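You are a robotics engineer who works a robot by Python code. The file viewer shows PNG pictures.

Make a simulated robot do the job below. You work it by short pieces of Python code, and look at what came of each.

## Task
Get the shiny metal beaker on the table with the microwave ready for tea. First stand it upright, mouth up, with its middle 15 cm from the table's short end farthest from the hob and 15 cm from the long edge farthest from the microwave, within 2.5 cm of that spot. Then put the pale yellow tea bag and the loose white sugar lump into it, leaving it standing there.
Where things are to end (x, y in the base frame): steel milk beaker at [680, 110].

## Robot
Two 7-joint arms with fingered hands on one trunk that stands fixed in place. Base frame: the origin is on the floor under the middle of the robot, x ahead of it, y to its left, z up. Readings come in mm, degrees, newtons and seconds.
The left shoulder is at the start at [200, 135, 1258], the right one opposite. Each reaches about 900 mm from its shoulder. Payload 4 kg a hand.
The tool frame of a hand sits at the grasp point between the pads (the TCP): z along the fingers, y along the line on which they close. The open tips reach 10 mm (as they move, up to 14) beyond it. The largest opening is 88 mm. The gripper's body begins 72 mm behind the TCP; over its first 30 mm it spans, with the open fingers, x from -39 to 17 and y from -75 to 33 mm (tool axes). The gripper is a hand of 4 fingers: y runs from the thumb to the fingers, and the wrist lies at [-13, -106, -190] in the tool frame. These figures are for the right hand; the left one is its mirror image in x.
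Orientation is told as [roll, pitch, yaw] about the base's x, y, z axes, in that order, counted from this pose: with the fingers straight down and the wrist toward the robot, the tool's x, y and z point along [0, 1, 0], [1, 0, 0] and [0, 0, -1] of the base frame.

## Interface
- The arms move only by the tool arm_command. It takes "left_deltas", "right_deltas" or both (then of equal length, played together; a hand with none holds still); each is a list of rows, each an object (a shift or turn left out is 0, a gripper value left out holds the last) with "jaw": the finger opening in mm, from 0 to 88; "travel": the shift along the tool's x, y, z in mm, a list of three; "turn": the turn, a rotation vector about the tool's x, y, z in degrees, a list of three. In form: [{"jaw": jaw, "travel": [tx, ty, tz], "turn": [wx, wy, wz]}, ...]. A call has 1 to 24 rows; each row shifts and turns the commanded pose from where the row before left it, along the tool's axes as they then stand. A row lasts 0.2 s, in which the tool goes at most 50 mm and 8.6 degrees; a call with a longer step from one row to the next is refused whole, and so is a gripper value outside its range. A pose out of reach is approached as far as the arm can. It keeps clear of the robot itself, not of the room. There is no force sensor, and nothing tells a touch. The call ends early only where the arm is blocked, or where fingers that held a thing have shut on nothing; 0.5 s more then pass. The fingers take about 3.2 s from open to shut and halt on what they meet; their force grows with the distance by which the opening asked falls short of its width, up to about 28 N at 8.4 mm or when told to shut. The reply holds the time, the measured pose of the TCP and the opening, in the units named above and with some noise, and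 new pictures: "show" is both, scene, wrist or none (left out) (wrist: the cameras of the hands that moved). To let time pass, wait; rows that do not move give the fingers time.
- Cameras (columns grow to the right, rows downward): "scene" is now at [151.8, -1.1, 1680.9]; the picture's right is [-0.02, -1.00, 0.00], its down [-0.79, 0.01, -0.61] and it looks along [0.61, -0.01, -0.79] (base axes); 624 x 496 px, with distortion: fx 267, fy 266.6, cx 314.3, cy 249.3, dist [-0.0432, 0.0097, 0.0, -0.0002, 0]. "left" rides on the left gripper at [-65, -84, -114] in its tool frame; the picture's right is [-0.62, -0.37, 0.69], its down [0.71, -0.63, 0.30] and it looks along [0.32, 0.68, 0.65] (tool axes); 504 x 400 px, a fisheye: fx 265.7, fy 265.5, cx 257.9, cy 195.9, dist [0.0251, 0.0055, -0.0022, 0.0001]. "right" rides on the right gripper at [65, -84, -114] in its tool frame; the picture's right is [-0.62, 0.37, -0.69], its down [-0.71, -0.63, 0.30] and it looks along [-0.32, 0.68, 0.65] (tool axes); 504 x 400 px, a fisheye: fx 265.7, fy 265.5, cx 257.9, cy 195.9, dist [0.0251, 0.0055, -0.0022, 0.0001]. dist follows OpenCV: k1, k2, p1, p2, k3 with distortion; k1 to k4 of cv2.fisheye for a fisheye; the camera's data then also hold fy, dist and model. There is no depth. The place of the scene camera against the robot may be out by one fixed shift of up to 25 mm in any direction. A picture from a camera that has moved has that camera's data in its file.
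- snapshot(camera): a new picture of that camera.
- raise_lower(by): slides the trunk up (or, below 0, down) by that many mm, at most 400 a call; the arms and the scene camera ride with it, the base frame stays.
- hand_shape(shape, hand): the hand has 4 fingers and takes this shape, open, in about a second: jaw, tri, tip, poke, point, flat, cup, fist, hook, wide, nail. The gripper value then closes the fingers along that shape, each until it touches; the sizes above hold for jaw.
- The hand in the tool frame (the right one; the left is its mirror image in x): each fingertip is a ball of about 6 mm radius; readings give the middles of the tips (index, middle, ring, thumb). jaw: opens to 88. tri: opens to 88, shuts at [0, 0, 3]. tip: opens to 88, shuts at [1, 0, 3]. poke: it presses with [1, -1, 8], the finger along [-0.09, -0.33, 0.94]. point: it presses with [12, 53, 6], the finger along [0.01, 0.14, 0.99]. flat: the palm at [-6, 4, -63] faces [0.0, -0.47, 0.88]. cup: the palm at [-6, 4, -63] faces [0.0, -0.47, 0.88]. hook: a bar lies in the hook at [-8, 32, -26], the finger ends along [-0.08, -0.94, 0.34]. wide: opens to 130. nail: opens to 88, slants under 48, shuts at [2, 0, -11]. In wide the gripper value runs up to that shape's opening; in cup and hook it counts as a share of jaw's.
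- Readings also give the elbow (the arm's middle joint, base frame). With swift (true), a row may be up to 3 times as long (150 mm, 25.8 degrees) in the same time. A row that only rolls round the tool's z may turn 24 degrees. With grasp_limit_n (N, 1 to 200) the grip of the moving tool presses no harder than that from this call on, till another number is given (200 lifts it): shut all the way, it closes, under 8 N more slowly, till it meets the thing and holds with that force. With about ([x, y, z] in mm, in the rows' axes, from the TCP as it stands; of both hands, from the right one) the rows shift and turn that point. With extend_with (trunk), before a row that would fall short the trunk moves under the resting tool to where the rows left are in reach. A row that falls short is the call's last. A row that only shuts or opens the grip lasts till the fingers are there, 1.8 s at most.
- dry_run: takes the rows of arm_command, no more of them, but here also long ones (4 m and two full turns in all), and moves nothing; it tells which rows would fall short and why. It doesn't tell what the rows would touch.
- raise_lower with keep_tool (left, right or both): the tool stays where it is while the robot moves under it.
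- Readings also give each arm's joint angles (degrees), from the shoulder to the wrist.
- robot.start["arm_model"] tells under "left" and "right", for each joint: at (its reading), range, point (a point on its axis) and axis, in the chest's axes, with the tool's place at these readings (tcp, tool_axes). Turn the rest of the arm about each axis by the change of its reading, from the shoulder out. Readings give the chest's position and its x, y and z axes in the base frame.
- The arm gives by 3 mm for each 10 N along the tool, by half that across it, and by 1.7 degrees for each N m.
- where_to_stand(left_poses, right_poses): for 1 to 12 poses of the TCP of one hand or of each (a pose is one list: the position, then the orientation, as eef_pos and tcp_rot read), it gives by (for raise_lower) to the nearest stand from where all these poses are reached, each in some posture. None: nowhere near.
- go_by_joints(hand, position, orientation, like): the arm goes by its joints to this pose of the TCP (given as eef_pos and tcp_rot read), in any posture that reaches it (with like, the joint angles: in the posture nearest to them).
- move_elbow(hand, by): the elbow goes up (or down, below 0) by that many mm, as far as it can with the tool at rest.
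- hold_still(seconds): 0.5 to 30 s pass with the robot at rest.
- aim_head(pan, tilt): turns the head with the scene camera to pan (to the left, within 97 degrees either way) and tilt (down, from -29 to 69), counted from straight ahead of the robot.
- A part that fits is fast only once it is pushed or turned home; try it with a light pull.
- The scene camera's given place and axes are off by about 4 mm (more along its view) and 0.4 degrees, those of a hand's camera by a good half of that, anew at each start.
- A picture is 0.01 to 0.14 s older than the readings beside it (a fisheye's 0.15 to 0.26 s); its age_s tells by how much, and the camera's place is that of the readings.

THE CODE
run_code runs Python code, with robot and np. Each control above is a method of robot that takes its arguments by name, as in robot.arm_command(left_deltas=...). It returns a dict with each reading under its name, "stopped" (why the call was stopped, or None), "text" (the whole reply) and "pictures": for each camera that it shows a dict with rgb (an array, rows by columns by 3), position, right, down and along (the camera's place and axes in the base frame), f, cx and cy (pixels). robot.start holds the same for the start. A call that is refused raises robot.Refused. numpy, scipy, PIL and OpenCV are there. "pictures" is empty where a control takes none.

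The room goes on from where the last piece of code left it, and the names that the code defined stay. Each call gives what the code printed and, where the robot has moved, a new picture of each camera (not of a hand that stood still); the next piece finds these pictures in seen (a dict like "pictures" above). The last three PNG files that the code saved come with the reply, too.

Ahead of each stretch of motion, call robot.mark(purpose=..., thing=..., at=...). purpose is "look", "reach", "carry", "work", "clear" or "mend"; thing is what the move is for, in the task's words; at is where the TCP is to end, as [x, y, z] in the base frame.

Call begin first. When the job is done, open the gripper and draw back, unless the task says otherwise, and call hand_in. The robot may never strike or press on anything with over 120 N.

Request:
begin()

```text
The code runs in /workdir/runs/start0.
clock: 0.0
left_eef_pos: [426.1, 253.6, 1299.4]
left_tcp_rot: [-0.1, 0.0, 0.0]
left_grip_width: 87.5
left_shape: jaw
left_fingertips: [[-4.6, 49.4, 2.3], [9.1, 49.5, 3.1], [22.6, 50.0, 0.0], [0.0, -49.7, 1.0]]
left_joint angles: [2.4, -32.3, -28.7, 142.5, 6.2, 34.3, -35.7]
left_elbow: [34.8, 144.8, 1579.4]
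right_eef_pos: [508.8, -58.1, 1261.0]
right_tcp_rot: [-0.1, 0.1, 0.1]
right_grip_width: 87.5
right_shape: jaw
right_fingertips: [[4.9, 49.3, 2.4], [-8.8, 50.0, 3.1], [-23.1, 50.1, 0.4], [0.3, -50.0, 1.1]]
right_joint angles: [8.2, -17.8, 21.0, 143.2, -6.8, 17.4, 19.7]
right_elbow: [125.2, -110.7, 1613.4]
trunk travel left (down, up): [-713.0, 57.0]
chest position: [201.6, 0.7, 1257.7]
chest axes: [[1.0, 0.0004, -0.0008], [-0.0004, 1.0, -0.0001], [0.0008, 0.0001, 1.0]]
head pan, tilt: [-0.9, 52.6]
at 0 s; pictures: scene, right, left
```

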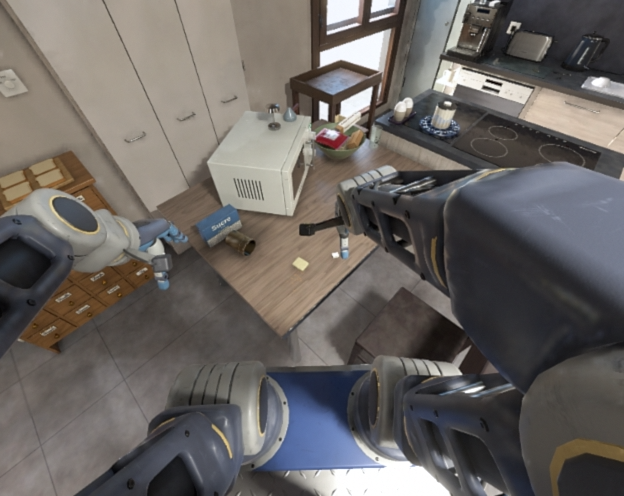

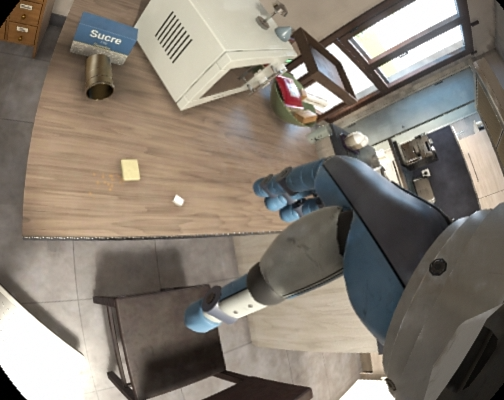

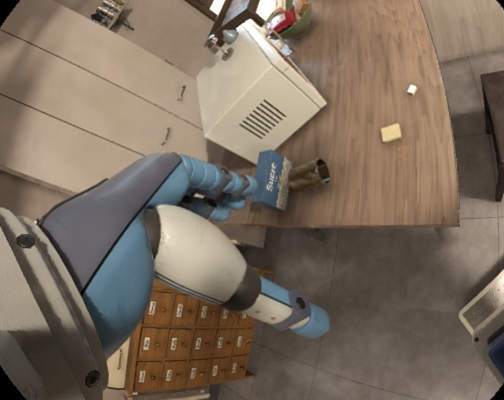

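```python
import cv2, json
from PIL import Image
S=robot.start
print(S.keys())
for k,p in S['pictures'].items():
    print(k,{a:b for a,b in p.items() if a!='rgb'})
print(json.dumps(S['arm_model'],default=str))
def crop(p,box,s,name):
    im=Image.fromarray(np.array(p['rgb']).astype(np.uint8)).crop(box)
    im=im.resize((im.width*s,im.height*s),Image.BICUBIC); im.save(name)
P=S['pictures']
crop(P['scene'],(180,190,360,340),6,'a.png')
crop(P['right'],(50,0,210,220),5,'b.png')
crop(P['left'],(240,70,430,230),6,'c.png')
```

```text
dict_keys(['stopped', 'text', 'clock', 'left_eef_pos', 'left_tcp_rot', 'left_grip_width', 'left_shape', 'left_fingertips', 'left_joint angles', 'left_elbow', 'right_eef_pos', 'right_tcp_rot', 'right_grip_width', 'right_shape', 'right_fingertips', 'right_joint angles', 'right_elbow', 'trunk travel left (down, up)', 'chest position', 'chest axes', 'head pan, tilt', 'pictures', 'arm_model'])
scene {'position': array([ 1.5180e+02, -1.1000e+00,  1.6809e+03]), 'right': array([-1.550e-02, -9.999e-01,  1.000e-04]), 'down': array([-0.7943,  0.0123, -0.6074]), 'along': array([ 0.6073, -0.0096, -0.7944]), 'f': 267.0, 'cx': 314.3, 'cy': 249.3, 'fy': 266.6, 'dist': array([-0.0432,  0.0097,  0.    , -0.0002,  0.    ]), 'model': 'radial', 'age_s': 0.018}
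right {'position': array([ 425.5,    6. , 1376.5]), 'right': array([ 0.3704, -0.6185,  0.6929]), 'down': array([-0.6292, -0.7159, -0.3026]), 'along': array([ 0.6833, -0.3239, -0.6543]), 'f': 265.7, 'cx': 257.9, 'cy': 195.9, 'fy': 265.5, 'dist': array([ 0.0251,  0.0055, -0.0022,  0.0001]), 'model': 'fisheye', 'age_s': 0.24}
left {'position': array([ 341.9,  188.3, 1414.3]), 'right': array([-0.3674, -0.6206, -0.6927]), 'down': array([-0.6308,  0.7135, -0.3048]), 'along': array([ 0.6835,  0.325 , -0.6537]), 'f': 265.7, 'cx': 257.9, 'cy': 195.9, 'fy': 265.5, 'dist': array([ 0.0251,  0.0055, -0.0022,  0.0001]), 'model': 'fisheye', 'age_s': 0.239}
{"left": {"at": [2.42, -32.34, -28.74, 142.48, 6.21, 34.3, -35.74], "range": [[-124.0, 124.0], [-84.0, 118.0], [-147.0, 147.0], [2.0, 147.0], [-164.0, 164.0], [-115.0, 115.0], [-172.0, 172.0]], "point": [[-0.9, 134.9, -149.5], [-1.0, 134.8, 0.5], [-58.8, 132.4, 91.8], [-167.2, 145.6, 322.2], [-69.9, 193.8, 315.8], [117.5, 265.5, 232.4], [159.7, 265.5, 176.5]], "axis": [[-0.0008, -0.0001, 1.0], [-0.0423, 0.9991, 0.0001], [0.5351, 0.0227, -0.8445], [-0.4428, 0.8589, -0.2574], [-0.8626, -0.3297, 0.3837], [-0.4666, 0.8114, -0.3519], [-0.6025, -0.0004, 0.7981]], "slides": [false, false, false, false, false, false, false], "tcp": [223.6, 252.9, 42.7], "tool_axes": [[-0.0005, 1.0, 0.0001], [1.0, 0.0005, 0.0008], [0.0008, 0.0001, -1.0]]}, "right": {"at": [8.2, -17.77, 21.01, 143.25, -6.79, 17.43, 19.72], "range": [[-124.0, 124.0], [-84.0, 118.0], [-147.0, 147.0], [2.0, 147.0], [-164.0, 164.0], [-115.0, 115.0], [-172.0, 172.0]], "point": [[-0.9, -135.1, -149.6], [-1.0, -135.2, 0.4], [-33.7, -130.5, 103.4], [-75.7, -111.1, 354.1], [27.0, -93.0, 323.1], [200.8, -70.9, 194.5], [242.9, -70.8, 138.6]], "axis": [[0.0008, 0.0001, -1.0], [0.1426, 0.9898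, 0.0002], [-0.3028, 0.0434, 0.9521], [-0.2047, 0.9727, -0.1094], [0.7996, 0.1017, -0.5919], [-0.27, 0.9412, -0.203], [0.6021, 0.0005, -0.7984]], "slides": [false, false, false, false, false, false, false], "tcp": [306.8, -58.2, 4.7], "tool_axes": [[-0.0007, 1.0, 0.0001], [1.0, 0.0007, 0.0004], [0.0004, 0.0001, -1.0]]}}
at 0 s; pictures: a.png, b.png, c.png
```

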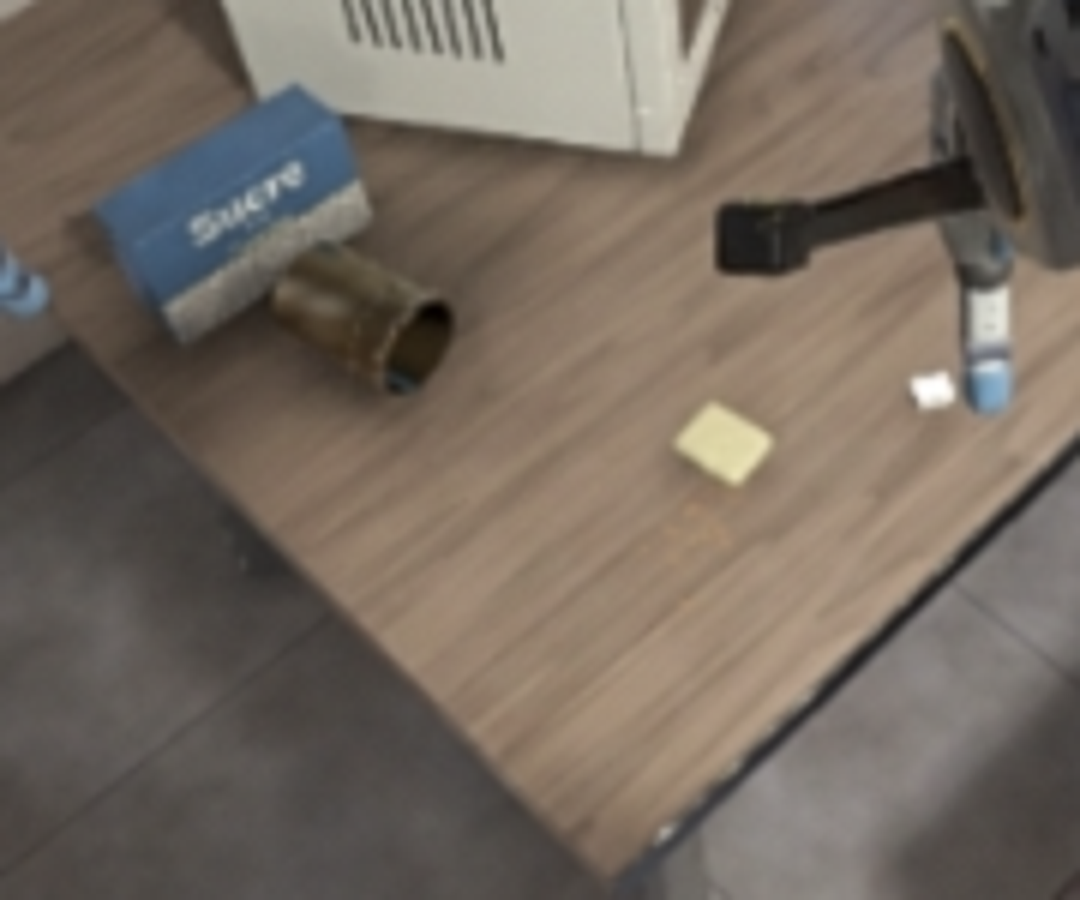

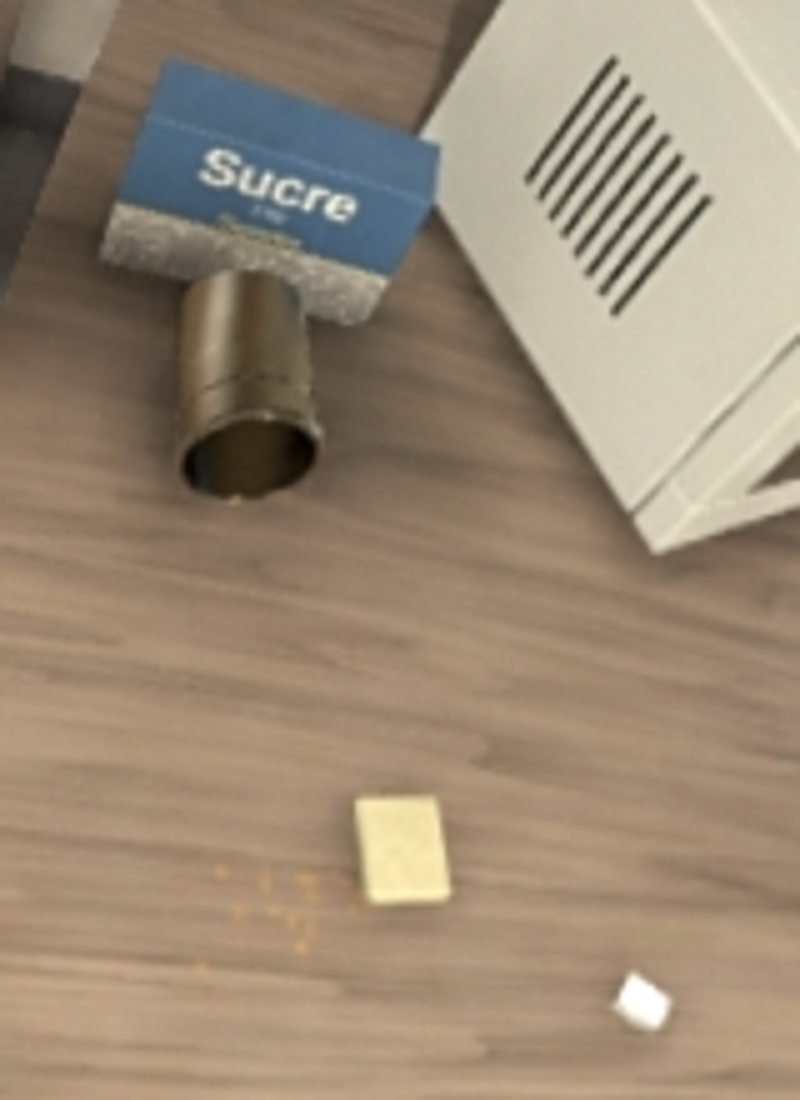

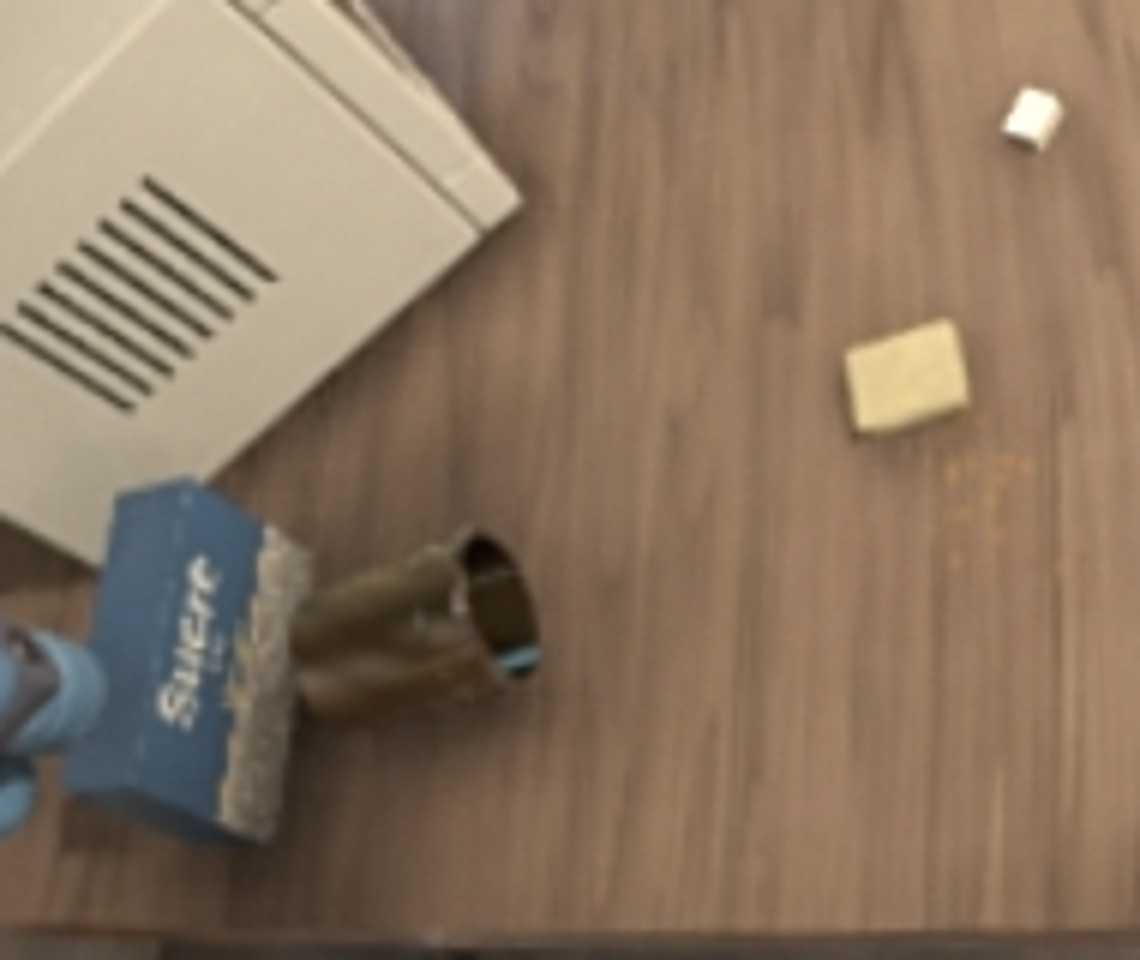

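```python
from scipy.spatial.transform import Rotation as Rot
from scipy.optimize import least_squares
np.set_printoptions(precision=2,suppress=True)
def K(p): return np.array([[p['f'],0,p['cx']],[0,p.get('fy',p['f']),p['cy']],[0,0,1.]])
def RC(p):
    M=np.array([p['right'],p['down'],p['along']],float).T
    U,_,V=np.linalg.svd(M); return U@V
def ray(p,uv):
    a=np.array(uv,float).reshape(1,1,2)
    if p['model']=='fisheye': n=cv2.fisheye.undistortPoints(a,K(p),np.array(p['dist'],float))
    else: n=cv2.undistortPoints(a,K(p),np.array(p['dist'],float))
    d=RC(p)@np.array([n[0,0,0],n[0,0,1],1]); return np.array(p['position'],float),d/np.linalg.norm(d)
def proj(p,X):
    X=np.atleast_2d(np.array(X,float)); c=(X-p['position'])@RC(p)
    if p['model']=='fisheye':
        r=np.hypot(c[:,0],c[:,1])+1e-9; th=np.arctan2(r,c[:,2]); k=p['dist']
        td=th*(1+k[0]*th**2+k[1]*th**4+k[2]*th**6+k[3]*th**8)
        return np.stack([p['f']*td*c[:,0]/r+p['cx'],p['fy']*td*c[:,1]/r+p['cy']],1)
    return cv2.projectPoints(c,np.zeros(3),np.zeros(3),K(p),np.array(p['dist'],float))[0][:,0]
def tri(obs):
    A=np.zeros((3,3));b=np.zeros(3)
    for p,uv in obs:
        o,d=ray(p,uv);M=np.eye(3)-np.outer(d,d);A+=M;b+=M@o
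    X=np.linalg.solve(A,b)
    return X,[proj(p,X)[0]-uv for p,uv in obs]
def onz(p,uv,z):
    o,d=ray(p,uv); return o+d*(z-o[2])/d[2]
def un(box,s): return lambda x,y: np.array([box[0]+x/s-0.5,box[1]+y/s-0.5])
a=un((180,190),6);b=un((50,0),5);c=un((240,70),6)
sc,ri,le=P['scene'],P['right'],P['left']
pts={'bag':((724,443),(402,848),(906,378)),'lump':((933,391),(643,1002),(1032,118)),'mouth':((418,346),(251,456),(499,606)),'mw':((678,156),(656,553),(522,201)),
'boxBL':((183,345),(102,258),(268,842)),'boxBR':((373,213),(362,325),(312,555)),'boxTLback':((95,209),(169,61),(66,785)),'boxTRback':((296,85),(439,145),(116,495)),'boxTRfront':((340,115),(437,203),(195,477))}
for k,(u,v,w) in pts.items():
    print(k,tri([(sc,a(*u)),(ri,b(*v)),(le,c(*w))]), tri([(ri,b(*v)),(le,c(*w))])[0])
print('corner',tri([(sc,a(610,880)),(ri,(22,237)),(le,(458,226))]))
```

```text
bag (array([769.05,  50.45, 779.22]), [array([-0.86,  0.15]), array([ 1.49, -0.25]), array([1.01, 0.27])]) [763.68  52.76 787.32]
lump (array([811.54, -95.33, 779.07]), [array([-0.68,  0.01]), array([ 1.46, -0.07]), array([0.83, 0.6 ])]) [801.46 -89.5  793.66]
mouth (array([835.89, 262.42, 807.29]), [array([-0.85, -0.15]), array([ 1.01, -0.36]), array([1.36, 0.16])]) [835.49 263.96 808.35]
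mw (array([1040.99,   91.55,  782.9 ]), [array([-0.9 , -0.16]), array([ 1.49, -0.29]), array([1.42, 0.55])]) [1032.54   93.65  791.33]
boxBL (array([872.94, 447.14, 766.66]), [array([-0.8 , -0.44]), array([ 0.88, -0.9 ]), array([1.96, 0.37])]) [876.69 451.09 763.44]
boxBR (array([987.24, 323.88, 776.27]), [array([-0.92,  0.37]), array([ 1.71, -1.09]), array([1.59, 0.15])]) [985.95 325.8  776.43]
boxTLback (array([899.58, 476.15, 884.71]), [array([-0.65, -0.56]), array([ 0.72, -1.  ]), array([2.  , 0.43])]) [905.36 481.11 880.66]
boxTRback (array([1018.  ,  360.59,  886.37]), [array([-0.89, -0.55]), array([ 1.02, -0.95]), array([2.23, 0.39])]) [1024.92  365.05  882.42]
boxTRfront (array([989.15, 323.89, 880.16]), [array([-0.58,  0.01]), array([ 0.89, -0.47]), array([1.02, 0.14])]) [989.58 325.33 879.83]
corner (array([470.42, 112.34, 761.82]), [array([-0.99,  1.25]), array([ 0.44, -0.67]), array([ 0.34, -1.91])])
at 0 s; pictures: none, as the robot has not moved
```

```python
def avg(cam,n=8):
    ps=[robot.snapshot(camera=cam)['pictures'][cam] for i in range(n)]
    p=dict(ps[-1]); p['rgb']=np.mean([q['rgb'].astype(float) for q in ps],0)
    for k in ['position','right','down','along']: p[k]=np.mean([q[k] for q in ps],0)
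    return p
sc0,ri0,le0=avg('scene'),avg('right'),avg('left')
def crop(p,box,s,name,pts=None,gain=1,lines=None):
    arr=np.clip(np.array(p['rgb'],float)*gain,0,255).astype(np.uint8)
    im=Image.fromarray(arr).crop(box)
    im=np.array(im.resize((im.width*s,im.height*s),Image.LANCZOS))
    if pts is not None:
        for uv in proj(p,pts):
            cv2.circle(im,(int((uv[0]+.5-box[0])*s),int((uv[1]+.5-box[1])*s)),2,(0,255,0),-1)
    if lines is not None:
        for L in lines:
            uv=((proj(p,L)+.5-np.array(box[:2]))*s).astype(np.int32)
            cv2.polylines(im,[uv],False,(0,255,0),1)
    Image.fromarray(im).save(name)
crop(sc0,(215,220,265,262),20,'a.png',gain=1.5)
crop(ri0,(72,46,128,106),16,'b.png',gain=1.5)
crop(le0,(280,148,340,200),16,'c.png',gain=1.5)
for p in (sc0,ri0,le0): print(p['position'],p['along'])
```

```text
[ 151.8   -1.1 1680.9] [ 0.61 -0.01 -0.79]
[ 425.5    6.  1376.5] [ 0.68 -0.32 -0.65]
[ 341.9  188.3 1414.3] [ 0.68  0.33 -0.65]
at 0 s; pictures: a.png, b.png, c.png
```

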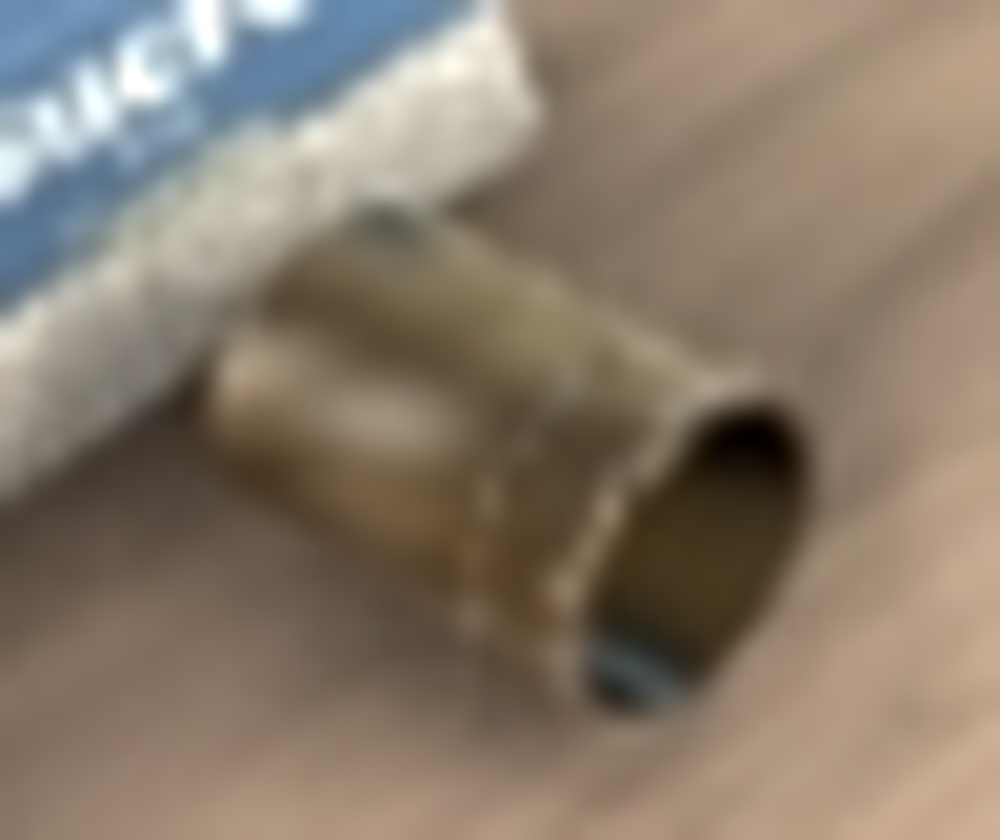

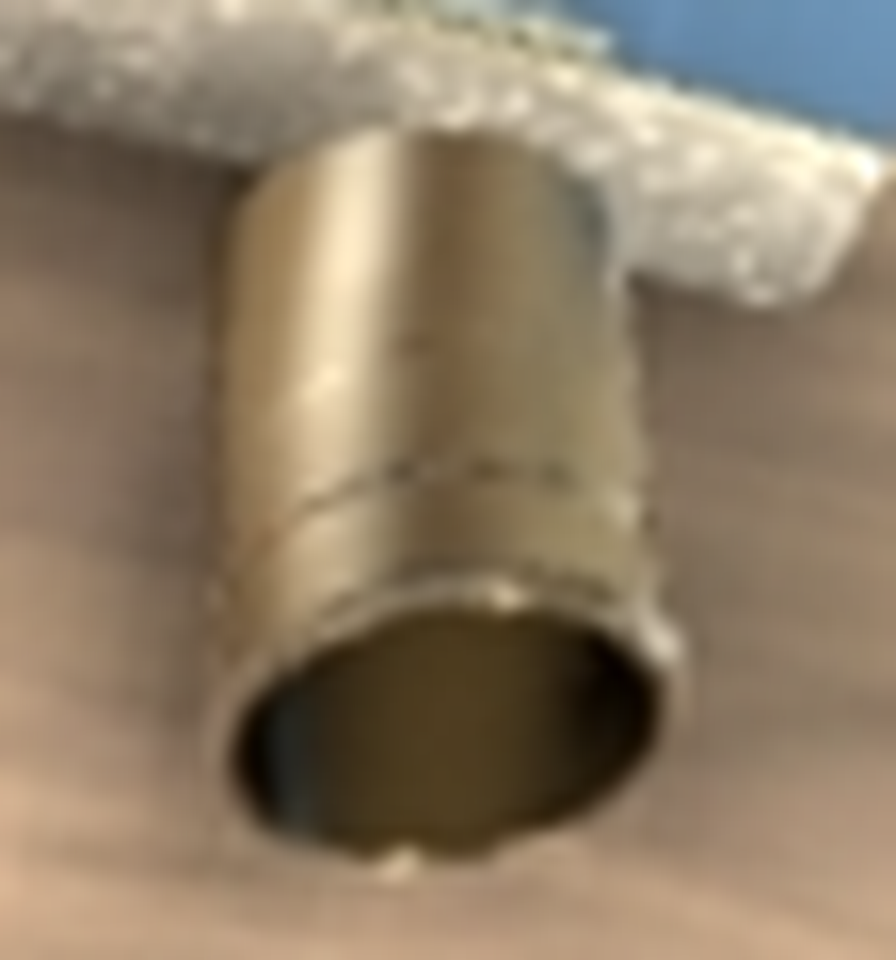

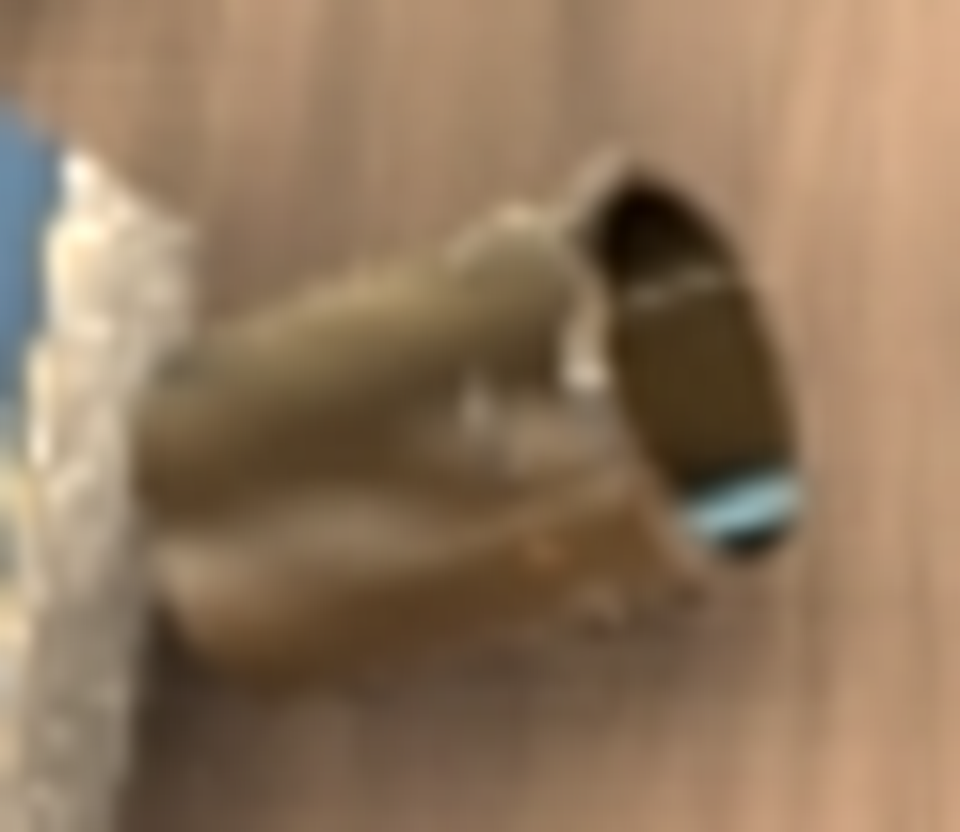

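```python
a=un((215,220),20);b=un((72,46),16);c=un((280,148),16)
def circ(C,ax,r,n=180):
    ax=ax/np.linalg.norm(ax);u=np.cross(ax,[0.01,0.02,1.]) if abs(ax[2])<.9 else np.cross(ax,[1.,0,0]);u/=np.linalg.norm(u);v=np.cross(ax,u);t=np.linspace(0,2*np.pi,n)
    return C+r*(np.outer(np.cos(t),u)+np.outer(np.sin(t),v))
def adj(p,q):
    d=dict(p);R=Rot.from_rotvec(np.radians(q[3:6])).as_matrix();M=RC(p)
    d['position']=p['position']+M@q[:3];M=M@R;d['right'],d['down'],d['along']=M.T;return d
def dpoly(poly,pt):
    A=poly[:-1];B=poly[1:];d=B-A;t=np.clip(((pt-A)*d).sum(1)/((d*d).sum(1)+1e-12),0,1);e=pt-(A+t[:,None]*d);n=np.linalg.norm(e,axis=1);i=n.argmin()
    return n[i]*np.sign(d[i,0]*e[i,1]-d[i,1]*e[i,0])
obsC=[(sc0,0,dict(mouth=[a(*x) for x in [(760,402),(808,470),(785,570),(715,680),(635,715),(584,660),(620,540),(685,435)]],base=[a(*x) for x in [(380,203),(300,248),(240,320),(207,400)]],side=[a(*x) for x in [(480,235),(640,335),(290,510),(440,605)]])),
(ri0,1,dict(mouth=[b(*x) for x in [(230,760),(300,670),(470,608),(600,625),(662,700),(600,795),(450,858),(300,842)]],base=[b(*x) for x in [(255,185),(330,142),(430,128),(530,150),(600,200)]],side=[b(*x) for x in [(213,280),(215,500),(630,320),(648,500)]])),
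(le0,2,dict(mouth=[c(*x) for x in [(640,178),(715,240),(775,370),(802,490),(750,560),(670,490),(612,360),(595,240)]],base=[c(*x) for x in [(160,375),(135,450),(150,570),(210,665)]],side=[c(*x) for x in [(250,315),(430,250),(340,683),(520,630)]]))]
a0=un((180,190),6);b0=un((50,0),5);c0=un((240,70),6)
ptobs=[[(sc0,0,a0(*u)),(ri0,1,b0(*v)),(le0,2,c0(*w))] for k,(u,v,w) in pts.items()]
def resC(x,obsC,ptobs):
    M=x[:3];az=np.radians(x[3]);L,r1,r2=x[4:7];ax=np.array([np.cos(az),np.sin(az),x[7]]);ax/=np.linalg.norm(ax)
    q=x[8:].reshape(3,6);res=[(x[7]+0.02)/0.02*.5]
    for p,i,o in obsC:
        p=adj(p,q[i]);pm=proj(p,circ(M,ax,r1));pb=proj(p,circ(M+L*ax,ax,r2))
        res+=[dpoly(pm,t) for t in o['mouth']]+[dpoly(pb,t) for t in o['base']]
        for t in o['side']:
            oo,d=ray(p,t);n=np.cross(d,ax);n/=np.linalg.norm(n);res.append((abs((M-oo)@n)-r2)/np.linalg.norm(M+L/2*ax-oo)*266)
    for ob in ptobs:
        X,e=tri([(adj(p,q[i]),uv) for p,i,uv in ob]);res+=list(np.ravel(e))
    sg=np.array([[12,12,12,.3,.3,.3],[2,2,3,.2,.2,.2],[2,2,3,.2,.2,.2]])
    return np.r_[res,(q/sg).ravel()*.5]
x0=np.r_[836,262,807,55,105,33,34,-.02,np.zeros(18)]
f=least_squares(resC,x0,args=(obsC,ptobs));print(f.x[:8],f.x[8:].reshape(3,6),np.std(f.fun))
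Q=f.x[8:].reshape(3,6)
for k,ob in zip(pts,ptobs): print(k,tri([(adj(p,Q[i]),uv) for p,i,uv in ob]))
```

```text
[837.22 263.82 803.61  56.68 102.98  35.59  36.22   0.01] [[-3.94 -1.06 -1.19 -0.06 -0.08  0.15]
 [ 1.08 -0.34 -1.46  0.09  0.11  0.13]
 [ 0.91  0.58  1.75 -0.14  0.19 -0.07]] 0.271854696221395
bag (array([766.83,  52.62, 782.58]), [array([-0.04,  0.15]), array([ 0.06, -0.  ]), array([-0.12, -0.14])])
lump (array([807.49, -91.98, 784.63]), [array([-0.03, -0.05]), array([-0.01,  0.12]), array([-0.03,  0.02])])
mouth (array([836.96, 264.94, 806.02]), [array([ 0.05, -0.  ]), array([-0.17,  0.17]), array([-0.2 , -0.09])])
mw (array([1040.33,   93.52,  783.48]), [array([-0.18, -0.1 ]), array([0.16, 0.09]), array([0.2 , 0.06])])
boxBL (array([877.55, 452.45, 761.  ]), [array([ 0.04, -0.21]), array([ 0.01, -0.09]), array([0.24, 0.24])])
boxBR (array([991.64, 327.63, 771.81]), [array([-0.12,  0.51]), array([ 0.63, -0.41]), array([ 0.03, -0.08])])
boxTLback (array([905.43, 482.31, 879.14]), [array([ 0.15, -0.32]), array([-0.17, -0.04]), array([0.19, 0.28])])
boxTRback (array([1024.09,  365.12,  881.5 ]), [array([-0.12, -0.41]), array([-0.1 , -0.13]), array([0.6 , 0.16])])
boxTRfront (array([992.92, 327.32, 877.04]), [array([0.21, 0.16]), array([-0.29,  0.23]), array([-0.58, -0.17])])
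at 0 s; pictures: none, as the robot has not moved
```

```python
def ortho(p,z,xr,yr,s,name=None,grid=50,gain=1):
    xs=np.arange(xr[1],xr[0],-1/s);ys=np.arange(yr[1],yr[0],-1/s)
    X,Y=np.meshgrid(xs,ys,indexing='ij');uv=proj(p,np.stack([X.ravel(),Y.ravel(),np.full(X.size,z)],1)).reshape(X.shape+(2,)).astype(np.float32)
    im=cv2.remap(np.clip(np.array(p['rgb'],float)*gain,0,255).astype(np.uint8),uv[...,0],uv[...,1],cv2.INTER_CUBIC)
    for x in range(int(np.ceil(xr[0]/grid))*grid,xr[1],grid):
        for y in range(int(np.ceil(yr[0]/grid))*grid,yr[1],grid):
            u,v=int((yr[1]-y)*s),int((xr[1]-x)*s);cv2.drawMarker(im,(u,v),(0,255,255),cv2.MARKER_CROSS,6,1)
            cv2.putText(im,str(x),(0,v),0,.35,(255,255,0));cv2.putText(im,str(y),(u,10),0,.35,(255,255,0))
    if name: Image.fromarray(im).save(name)
    return im
cams=[adj(p,Q[i]) for i,p in enumerate((sc0,ri0,le0))]
Image.fromarray(np.hstack([ortho(p,770,(430,1100),(-200,560),.8) for p in cams])).save('a.png')
Image.fromarray(np.hstack([ortho(p,782,(660,840),(-130,130),2.4,grid=20) for p in cams])).save('b.png')
```

```text
at 0 s; pictures: a.png, b.png
```

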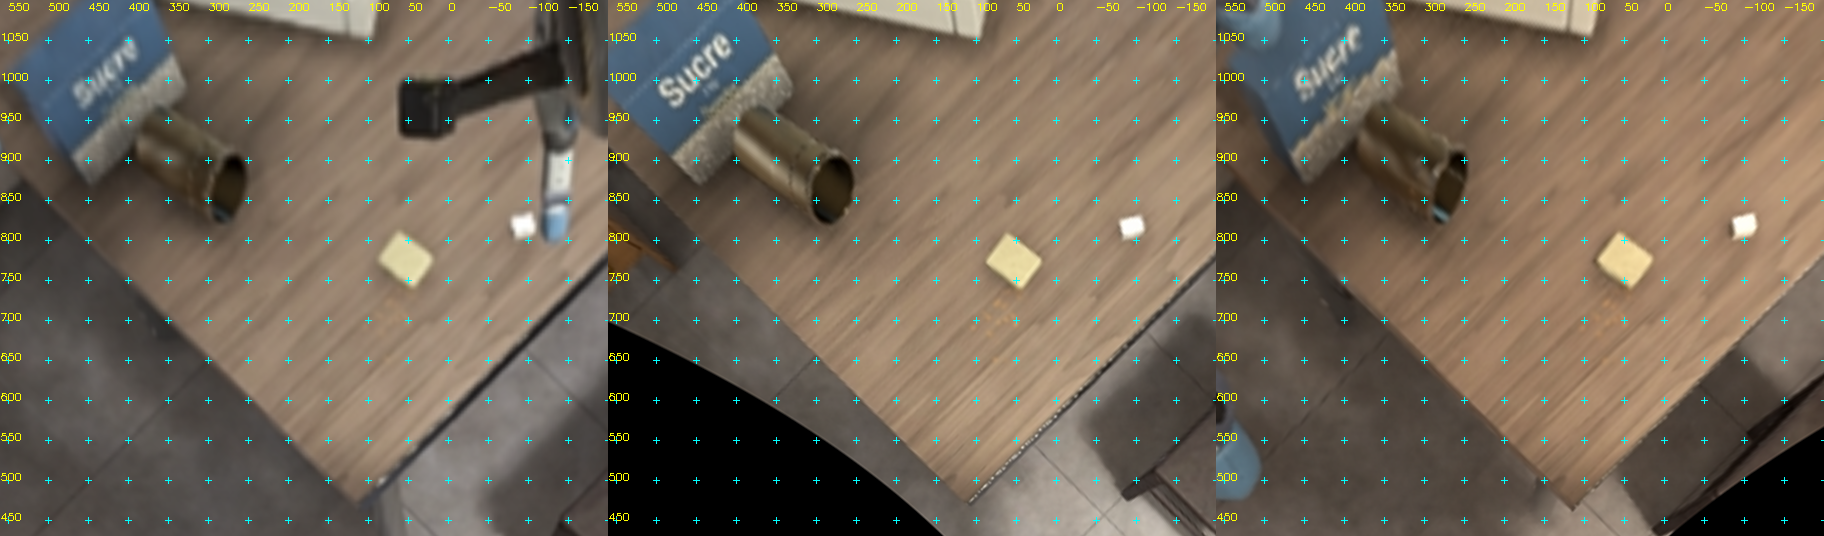

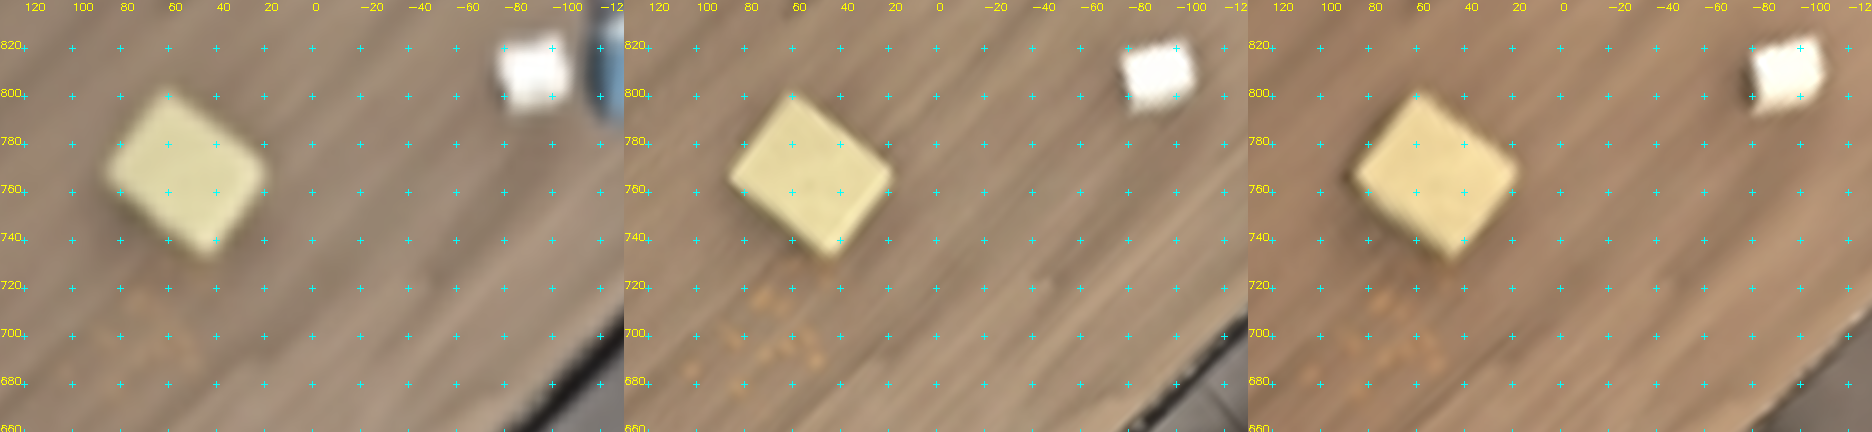

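```python
from scipy.spatial.transform import Slerp
from scipy.interpolate import PchipInterpolator
R0=np.array([[0,1,0],[1,0,0],[0,0,-1.]]).T
Z=np.array([0,0,1.])
def toR(rpy): return Rot.from_euler('xyz',rpy,degrees=True).as_matrix()@R0
def toE(R): return Rot.from_matrix(R@R0.T).as_euler('xyz',degrees=True)
def hz(a): return np.array([np.cos(np.radians(a)),np.sin(np.radians(a)),0])
def yz(y,z): return np.array([np.cross(y,z),y,z]).T
def rot(v): return Rot.from_rotvec(np.radians(v)).as_matrix()
last=S
def pose(h,r=None):
    r=r or last; return np.array(r[h+'_eef_pos'],float),toR(r[h+'_tcp_rot'])
def rows_from(poses,jaws=None):
    out=[]
    for i,((p,R),(p2,R2)) in enumerate(zip(poses[:-1],poses[1:])):
        d=dict(travel=[float(v) for v in R.T@(p2-p)],turn=[float(v) for v in np.degrees(Rot.from_matrix(R.T@R2).as_rotvec())])
        if jaws is not None and jaws[i] is not None: d['jaw']=float(jaws[i])
        out.append(d)
    return out
def ease(n,a=.25):
    t=(np.arange(n)+.5)/n;v=np.minimum(1,np.minimum(t,1-t)/a);return np.r_[0,np.cumsum(v)/v.sum()]
def bez(P,t):
    P=[np.array(p,float) for p in P]
    while len(P)>1:P=[(1-t)*a+t*b for a,b in zip(P[:-1],P[1:])]
    return P[0]
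def path(A,B,n,via=(),rw=(0,1)):
    ctrl=[A[0],*via,B[0]];tt=np.linspace(0,1,200);C=np.array([bez(ctrl,t) for t in tt]);L=np.r_[0,np.cumsum(np.linalg.norm(np.diff(C,axis=0),axis=1)+1e-9)];L/=L[-1]
    w=Rot.from_matrix(A[1].T@B[1]).as_rotvec()
    return [(bez(ctrl,np.interp(s,L,tt)),A[1]@Rot.from_rotvec(w*np.clip((s-rw[0])/(rw[1]-rw[0]),0,1)).as_matrix()) for s in ease(n)]
def mx(rows): return round(max(np.linalg.norm(r['travel']) for r in rows),1),round(max(np.linalg.norm(r['turn']) for r in rows),1)
def rep(r,hs=('left','right')):
    global last; last=r
    print('stopped',r['stopped'],'t',r['clock'],'chest',r['chest position'])
    for h in hs: print(h,r[h+'_eef_pos'],r[h+'_tcp_rot'],r[h+'_grip_width'],r[h+'_fingertips'],r[h+'_joint angles'],r[h+'_elbow'])
tl=np.radians(28);ax=hz(56.7)
Rg=yz(np.cross(ax,Z),-Z*np.cos(tl)+ax*np.sin(tl))
pg=np.array([837,264,804.])+ax*48
def Rplace(phi): h=hz(phi);return yz(np.cross(Z,h),h*np.cos(tl)-Z*np.sin(tl))
Rb=toR([0,0,-38]);pb=np.array([767,53,780.])
print(pg,toE(Rg),toE(Rplace(-85)))
print(robot.where_to_stand(left_poses=[[*pg,*toE(Rg)],[680,110,825,*toE(Rplace(-85))]],right_poses=[[*pb,*toE(Rb)],[807,-92,780,0,0,10]])['text'])
for phi in (-110,-85,-60):
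    rows=rows_from([pose('left'),(pg+90*Z,Rg),(pg,Rg),(pg+80*Z,Rg),(np.array([680,110,860.]),Rplace(phi)),(np.array([680,110,825.]),Rplace(phi))])
    d=robot.dry_run(left_deltas=rows);print(phi,d['text'])
print(d.keys())
print(robot.dry_run(right_deltas=rows_from([pose('right'),(pb+70*Z,Rb),(pb,Rb)]))['text'])
```

```text
[863.35 304.12 804.  ] [ 28.    0.  -33.3] [-62.   0.   5.]
by: -200.0
-110 every row is in reach
left fingertips at the last pose, as now bent (base frame): [[723.0, 90.0, 829.0], [726.0, 95.0, 816.0], [729.0, 104.0, 805.0], [631.0, 127.0, 825.0]]
-85 every row is in reach
left fingertips at the last pose, as now bent (base frame): [[728.0, 111.0, 829.0], [728.0, 116.0, 816.0], [728.0, 126.0, 805.0], [629.0, 105.0, 825.0]]
-60 every row is in reach
left fingertips at the last pose, as now bent (base frame): [[723.0, 131.0, 829.0], [721.0, 137.0, 816.0], [717.0, 145.0, 805.0], [636.0, 85.0, 825.0]]
dict_keys(['stopped', 'text', 'every row is in reach', 'left fingertips at the last pose, as now bent (base frame)', 'pictures'])
every row is in reach
right fingertips at the last pose, as now bent (base frame): [[808.0, 27.0, 780.0], [801.0, 16.0, 779.0], [792.0, 5.0, 782.0], [727.0, 85.0, 781.0]]
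at 0 s; pictures: scene
```

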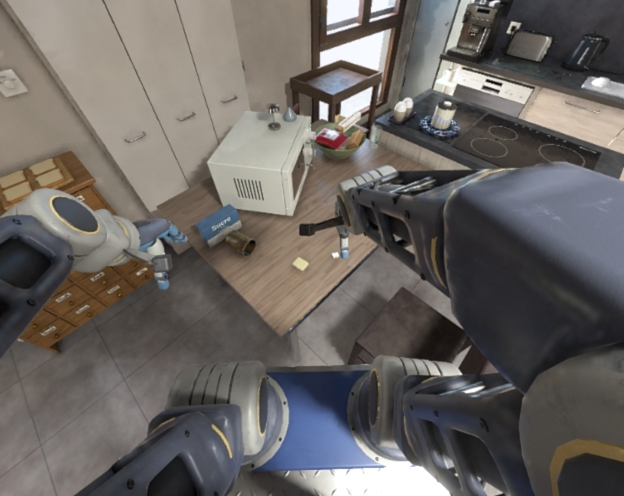

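```python
AM=S['arm_model']
def fk(h,q,chest):
    m=AM[h];R=np.eye(3);t=np.zeros(3);J=[]
    for i in range(7):
        p=np.array(m['point'][i]);a=np.array(m['axis'][i]);J.append(R@p+t+chest)
        Ri=rot(a/np.linalg.norm(a)*(q[i]-m['at'][i]));t=R@(p-Ri@p)+t;R=R@Ri
    return R@np.array(m['tcp'])+t+chest,R@np.array(m['tool_axes']).T,np.array(J)
def ik(h,T,q0,chest):
    rg=np.array(AM[h]['range'])
    def e(q):
        p,R,_=fk(h,q,chest);return np.r_[p-T[0],np.degrees(Rot.from_matrix(R.T@T[1]).as_rotvec())*4,(q-q0)*.05]
    s=least_squares(e,np.clip(q0,rg[:,0]+.1,rg[:,1]-.1),bounds=(rg[:,0],rg[:,1]));return s.x,np.linalg.norm(s.fun[:6])
def follow(h,Ts,q,chest):
    q=np.array(q,float);A=fk(h,q,chest)[:2]
    for B in Ts:
        for T in path(A,B,6)[1:]: q,e=ik(h,T,q,chest)
        print(h,B[0],q.round(),round(e,1),'elbow',fk(h,q,chest)[2][3].round(),'wrist',fk(h,q,chest)[2][5].round());A=B
for dz in (0,-200):
    ch=np.array(S['chest position'])+dz*Z;print(dz)
    follow('left',[(pg+90*Z,Rg),(pg,Rg),(np.array([680,110,825.]),Rplace(-85))],S['left_joint angles'],ch)
    follow('right',[(pb,Rb),(np.array([680,110,890.]),Rb@rot([0,50,0])),(np.array([807,-92,780.]),toR([0,0,10]))],S['right_joint angles'],ch)
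print(Rb@rot([0,50,0]))
```

```text
0
left [863.35 304.12 894.  ] [  -1.   79.  -30.   74.  129.   33. -158.] 0.0 elbow [ 561.  150. 1296.] wrist [ 732.  297. 1067.]
left [863.35 304.12 804.  ] [   2.   92.  -29.   62.  135.   31. -161.] 0.0 elbow [ 559.  163. 1213.] wrist [732. 297. 977.]
left [680. 110. 825.] [  21.   90.    0.   93.  115.   69. -110.] 0.0 elbow [ 537.  267. 1224.] wrist [559. 274. 903.]
right [767.  53. 780.] [124. -84. 143.  87. -16.   7. 105.] 70.1 elbow [ 421.  153. 1267.] wrist [ 622.  111. 1019.]
right [680. 110. 890.] [116. -83. 147. 113.  22. -51. 106.] 0.0 elbow [ 377.  182. 1270.] wrist [ 502.   54. 1002.]
right [807. -92. 780.] [124. -84. 131. 105. -23. -27.  73.] 152.3 elbow [ 425.  149. 1272.] wrist [ 609.   -4. 1057.]
-200
left [863.35 304.12 894.  ] [  -2.   54.  -31.   84.   98.   30. -135.] 0.0 elbow [ 511.  143. 1244.] wrist [ 732.  297. 1067.]
left [863.35 304.12 804.  ] [  -1.   64.  -29.   82.  115.   31. -150.] 0.0 elbow [ 539.  148. 1187.] wrist [732. 297. 977.]
left [680. 110. 825.] [  17.   58.   -4.  118.  114.   70. -102.] 0.0 elbow [ 510.  234. 1218.] wrist [559. 274. 903.]
right [767.  53. 780.] [124. -70. 133.  88.  20.  22.  60.] 0.0 elbow [ 417.  138. 1158.] wrist [676. 108. 970.]
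right [680. 110. 890.] [120. -46. 147. 129.  15. -41.  86.] 0.0 elbow [ 357.   99. 1286.] wrist [ 502.   54. 1002.]
right [807. -92. 780.] [124. -84. 108. 107. -50. -48. 100.] 61.2 elbow [ 431.  144. 1084.] wrist [654. -62. 979.]
[[ 0.4   0.79  0.47]
 [ 0.51 -0.62  0.6 ]
 [ 0.77  0.   -0.64]]
at 0 s; pictures: none, as the robot has not moved
```

```python
robot.mark(purpose='reach',thing='shiny metal beaker (left hand); pale yellow tea bag (right hand)',at=[float(v) for v in pg])
rep(robot.raise_lower(by=-200))
rep(robot.hand_shape(shape='wide',hand='left'))
TL=(pg+95*Z-10*ax,Rg);TR=(pb+75*Z,Rb)
n=17
A=pose('left');B=pose('right')
rl=rows_from(path(A,TL,n,via=[TL[0]+np.array([-90,-20,120])]),jaws=[112]*n)
rr=rows_from(path(B,TR,n,via=[TR[0]+np.array([-40,-30,90])]))
print(mx(rl),mx(rr))
d=robot.dry_run(left_deltas=rl,right_deltas=rr);print(d['text'])
if 'every row is in reach' in d['text']:
    rep(robot.arm_command(left_deltas=rl,right_deltas=rr))
```

```text
stopped None t 3.0 chest [200.9, 0.5, 1057.3]
left [425.1, 253.4, 1099.9] [-0.1, 0.1, 0.0] 87.5 [[-4.6, 49.4, 2.3], [9.1, 49.5, 3.1], [22.6, 50.0, 0.0], [0.0, -49.7, 1.0]] [2.3, -32.3, -28.7, 142.3, 6.1, 34.5, -35.5] [32.8, 144.4, 1381.3]
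right [509.0, -57.4, 1061.5] [-0.1, 0.1, 0.1] 87.8 [[4.9, 49.3, 2.4], [-8.8, 50.0, 3.1], [-23.1, 50.1, 0.4], [0.3, -50.0, 1.1]] [8.3, -17.8, 21.2, 143.1, -6.5, 17.6, 19.4] [125.9, -112.4, 1413.5]
stopped None t 3.9 chest [200.9, 0.4, 1057.3]
left [425.0, 253.2, 1099.4] [-0.1, 0.1, 0.0] 128.0 [[-4.7, 70.4, -11.2], [9.5, 67.9, -9.4], [23.0, 70.9, -13.2], [0.4, -70.7, -12.0]] [2.3, -32.3, -28.8, 142.3, 6.1, 34.4, -35.5] [32.8, 144.4, 1381.3]
right [509.0, -57.6, 1061.2] [-0.1, 0.1, 0.1] 87.8 [[4.9, 49.3, 2.4], [-8.8, 50.0, 3.1], [-23.1, 50.1, 0.4], [0.3, -50.0, 1.1]] [8.4, -17.8, 21.2, 143.1, -6.5, 17.6, 19.4] [127.9, -108.5, 1410.8]
(np.float64(38.1), np.float64(3.4)) (np.float64(27.6), np.float64(3.0))
every row is in reach
left fingertips at the last pose, as now bent (base frame): [[911.0, 250.0, 908.0], [917.0, 262.0, 913.0], [924.0, 270.0, 923.0], [795.0, 330.0, 911.0]]
right fingertips at the last pose, as now bent (base frame): [[808.0, 27.0, 855.0], [800.0, 15.0, 854.0], [791.0, 4.0, 857.0], [727.0, 84.0, 856.0]]
stopped None t 8.6 chest [203.1, -0.4, 1056.9]
left [858.7, 296.7, 901.9] [28.1, 0.1, -33.0] 111.6 [[-5.3, 61.0, -5.0], [9.0, 61.9, -4.0], [23.0, 63.7, -6.6], [0.7, -62.2, -6.1]] [-9.2, 55.5, -41.7, 86.4, 102.6, 36.2, -132.9] [511.0, 110.3, 1238.5]
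right [764.8, 53.4, 857.6] [-0.1, 0.0, -38.1] 87.8 [[4.9, 49.3, 2.4], [-8.8, 50.0, 3.1], [-23.1, 50.1, 0.4], [0.3, -50.0, 1.1]] [-0.6, 57.0, 41.8, 90.7, -87.7, 63.9, 121.3] [516.3, -107.3, 1229.9]
at 9 s; pictures: scene, right, left
```

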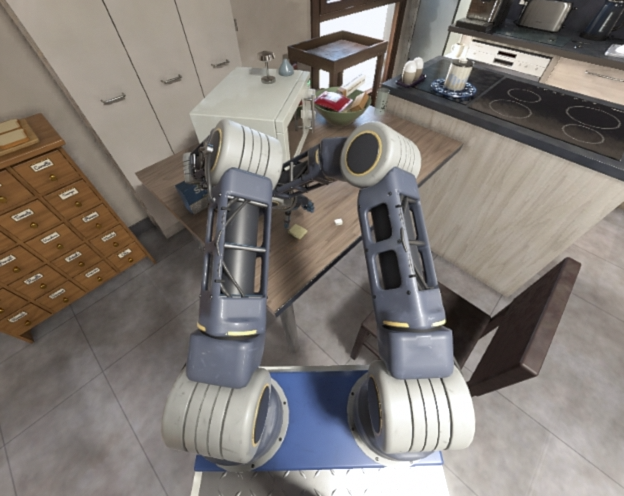

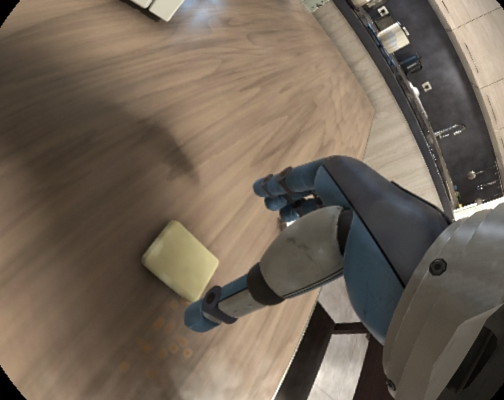

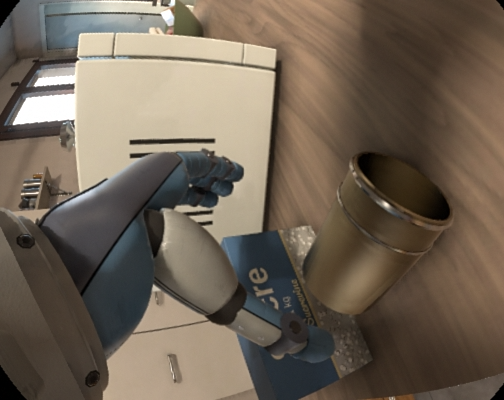

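```python
sc1,ri1,le1=avg('scene',4),avg('right',4),avg('left',4)
r=robot.snapshot(camera='left');rep(r)
def tips(h,r=None):
    r=r or last;p,R=pose(h,r);return p+np.array(r[h+'_fingertips'])@R.T
M=f.x[:3];L=f.x[4]
crop(le1,(200,130,470,380),4,'a.png',lines=[circ(M,ax,35.6),circ(M+L*ax,ax,36.2)],pts=tips('left'),gain=1.4)
crop(ri1,(110,165,300,385),5,'b.png',pts=np.vstack([tips('right'),[[767,53,782]]]))
crop(sc1,(260,190,360,290),9,'c.png',pts=tips('right'))
```

```text
Traceback (most recent call last):
  File "code9", line 3, in <module>
    r=robot.snapshot(camera='left');rep(r)
                                    ~~~^^^
  File "code6", line 34, in rep
    print('stopped',r['stopped'],'t',r['clock'],'chest',r['chest position'])
                                     ~^^^^^^^^^
KeyError: 'clock'
at 9 s; pictures: none, as the robot has not moved
```

```python
print(r.keys())
last={'left_eef_pos':[858.7,296.7,901.9],'left_tcp_rot':[28.1,.1,-33.0],'left_fingertips':[[-5.3,61.0,-5.0],[9.0,61.9,-4.0],[23.0,63.7,-6.6],[0.7,-62.2,-6.1]],'right_eef_pos':[764.8,53.4,857.6],'right_tcp_rot':[-.1,0,-38.1],'right_fingertips':S['right_fingertips']}
def tips(h,r=None):
    r=r or last;p,R=pose(h,r);return p+np.array(r[h+'_fingertips'])@R.T
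M=f.x[:3];L=f.x[4]
crop(le1,(200,130,470,380),4,'a.png',lines=[circ(M,ax,35.6),circ(M+L*ax,ax,36.2)],pts=tips('left'),gain=1.4)
crop(ri1,(110,165,300,385),5,'b.png',pts=np.vstack([tips('right'),[[767,53,782]]]))
crop(sc1,(260,190,360,290),9,'c.png',pts=tips('right'))
def hand_from_cam(h,p):
    p0=P[h];t,R=pose(h,S);Rr=R.T@RC(p0);o=R.T@(p0['position']-t);Rn=RC(p)@Rr.T;return p['position']-Rn@o,Rn
for h,p in (('left',le1),('right',ri1)):
    t,R=hand_from_cam(h,p);print(t,toE(R))
```

```text
dict_keys(['stopped', 'text', 'taken', 'pictures'])
[858.06 297.27 902.12] [ 27.95   0.19 -33.15]
[765.38  52.25 854.91] [ -0.1    0.16 -37.96]
at 9 s; pictures: a.png, b.png, c.png
```

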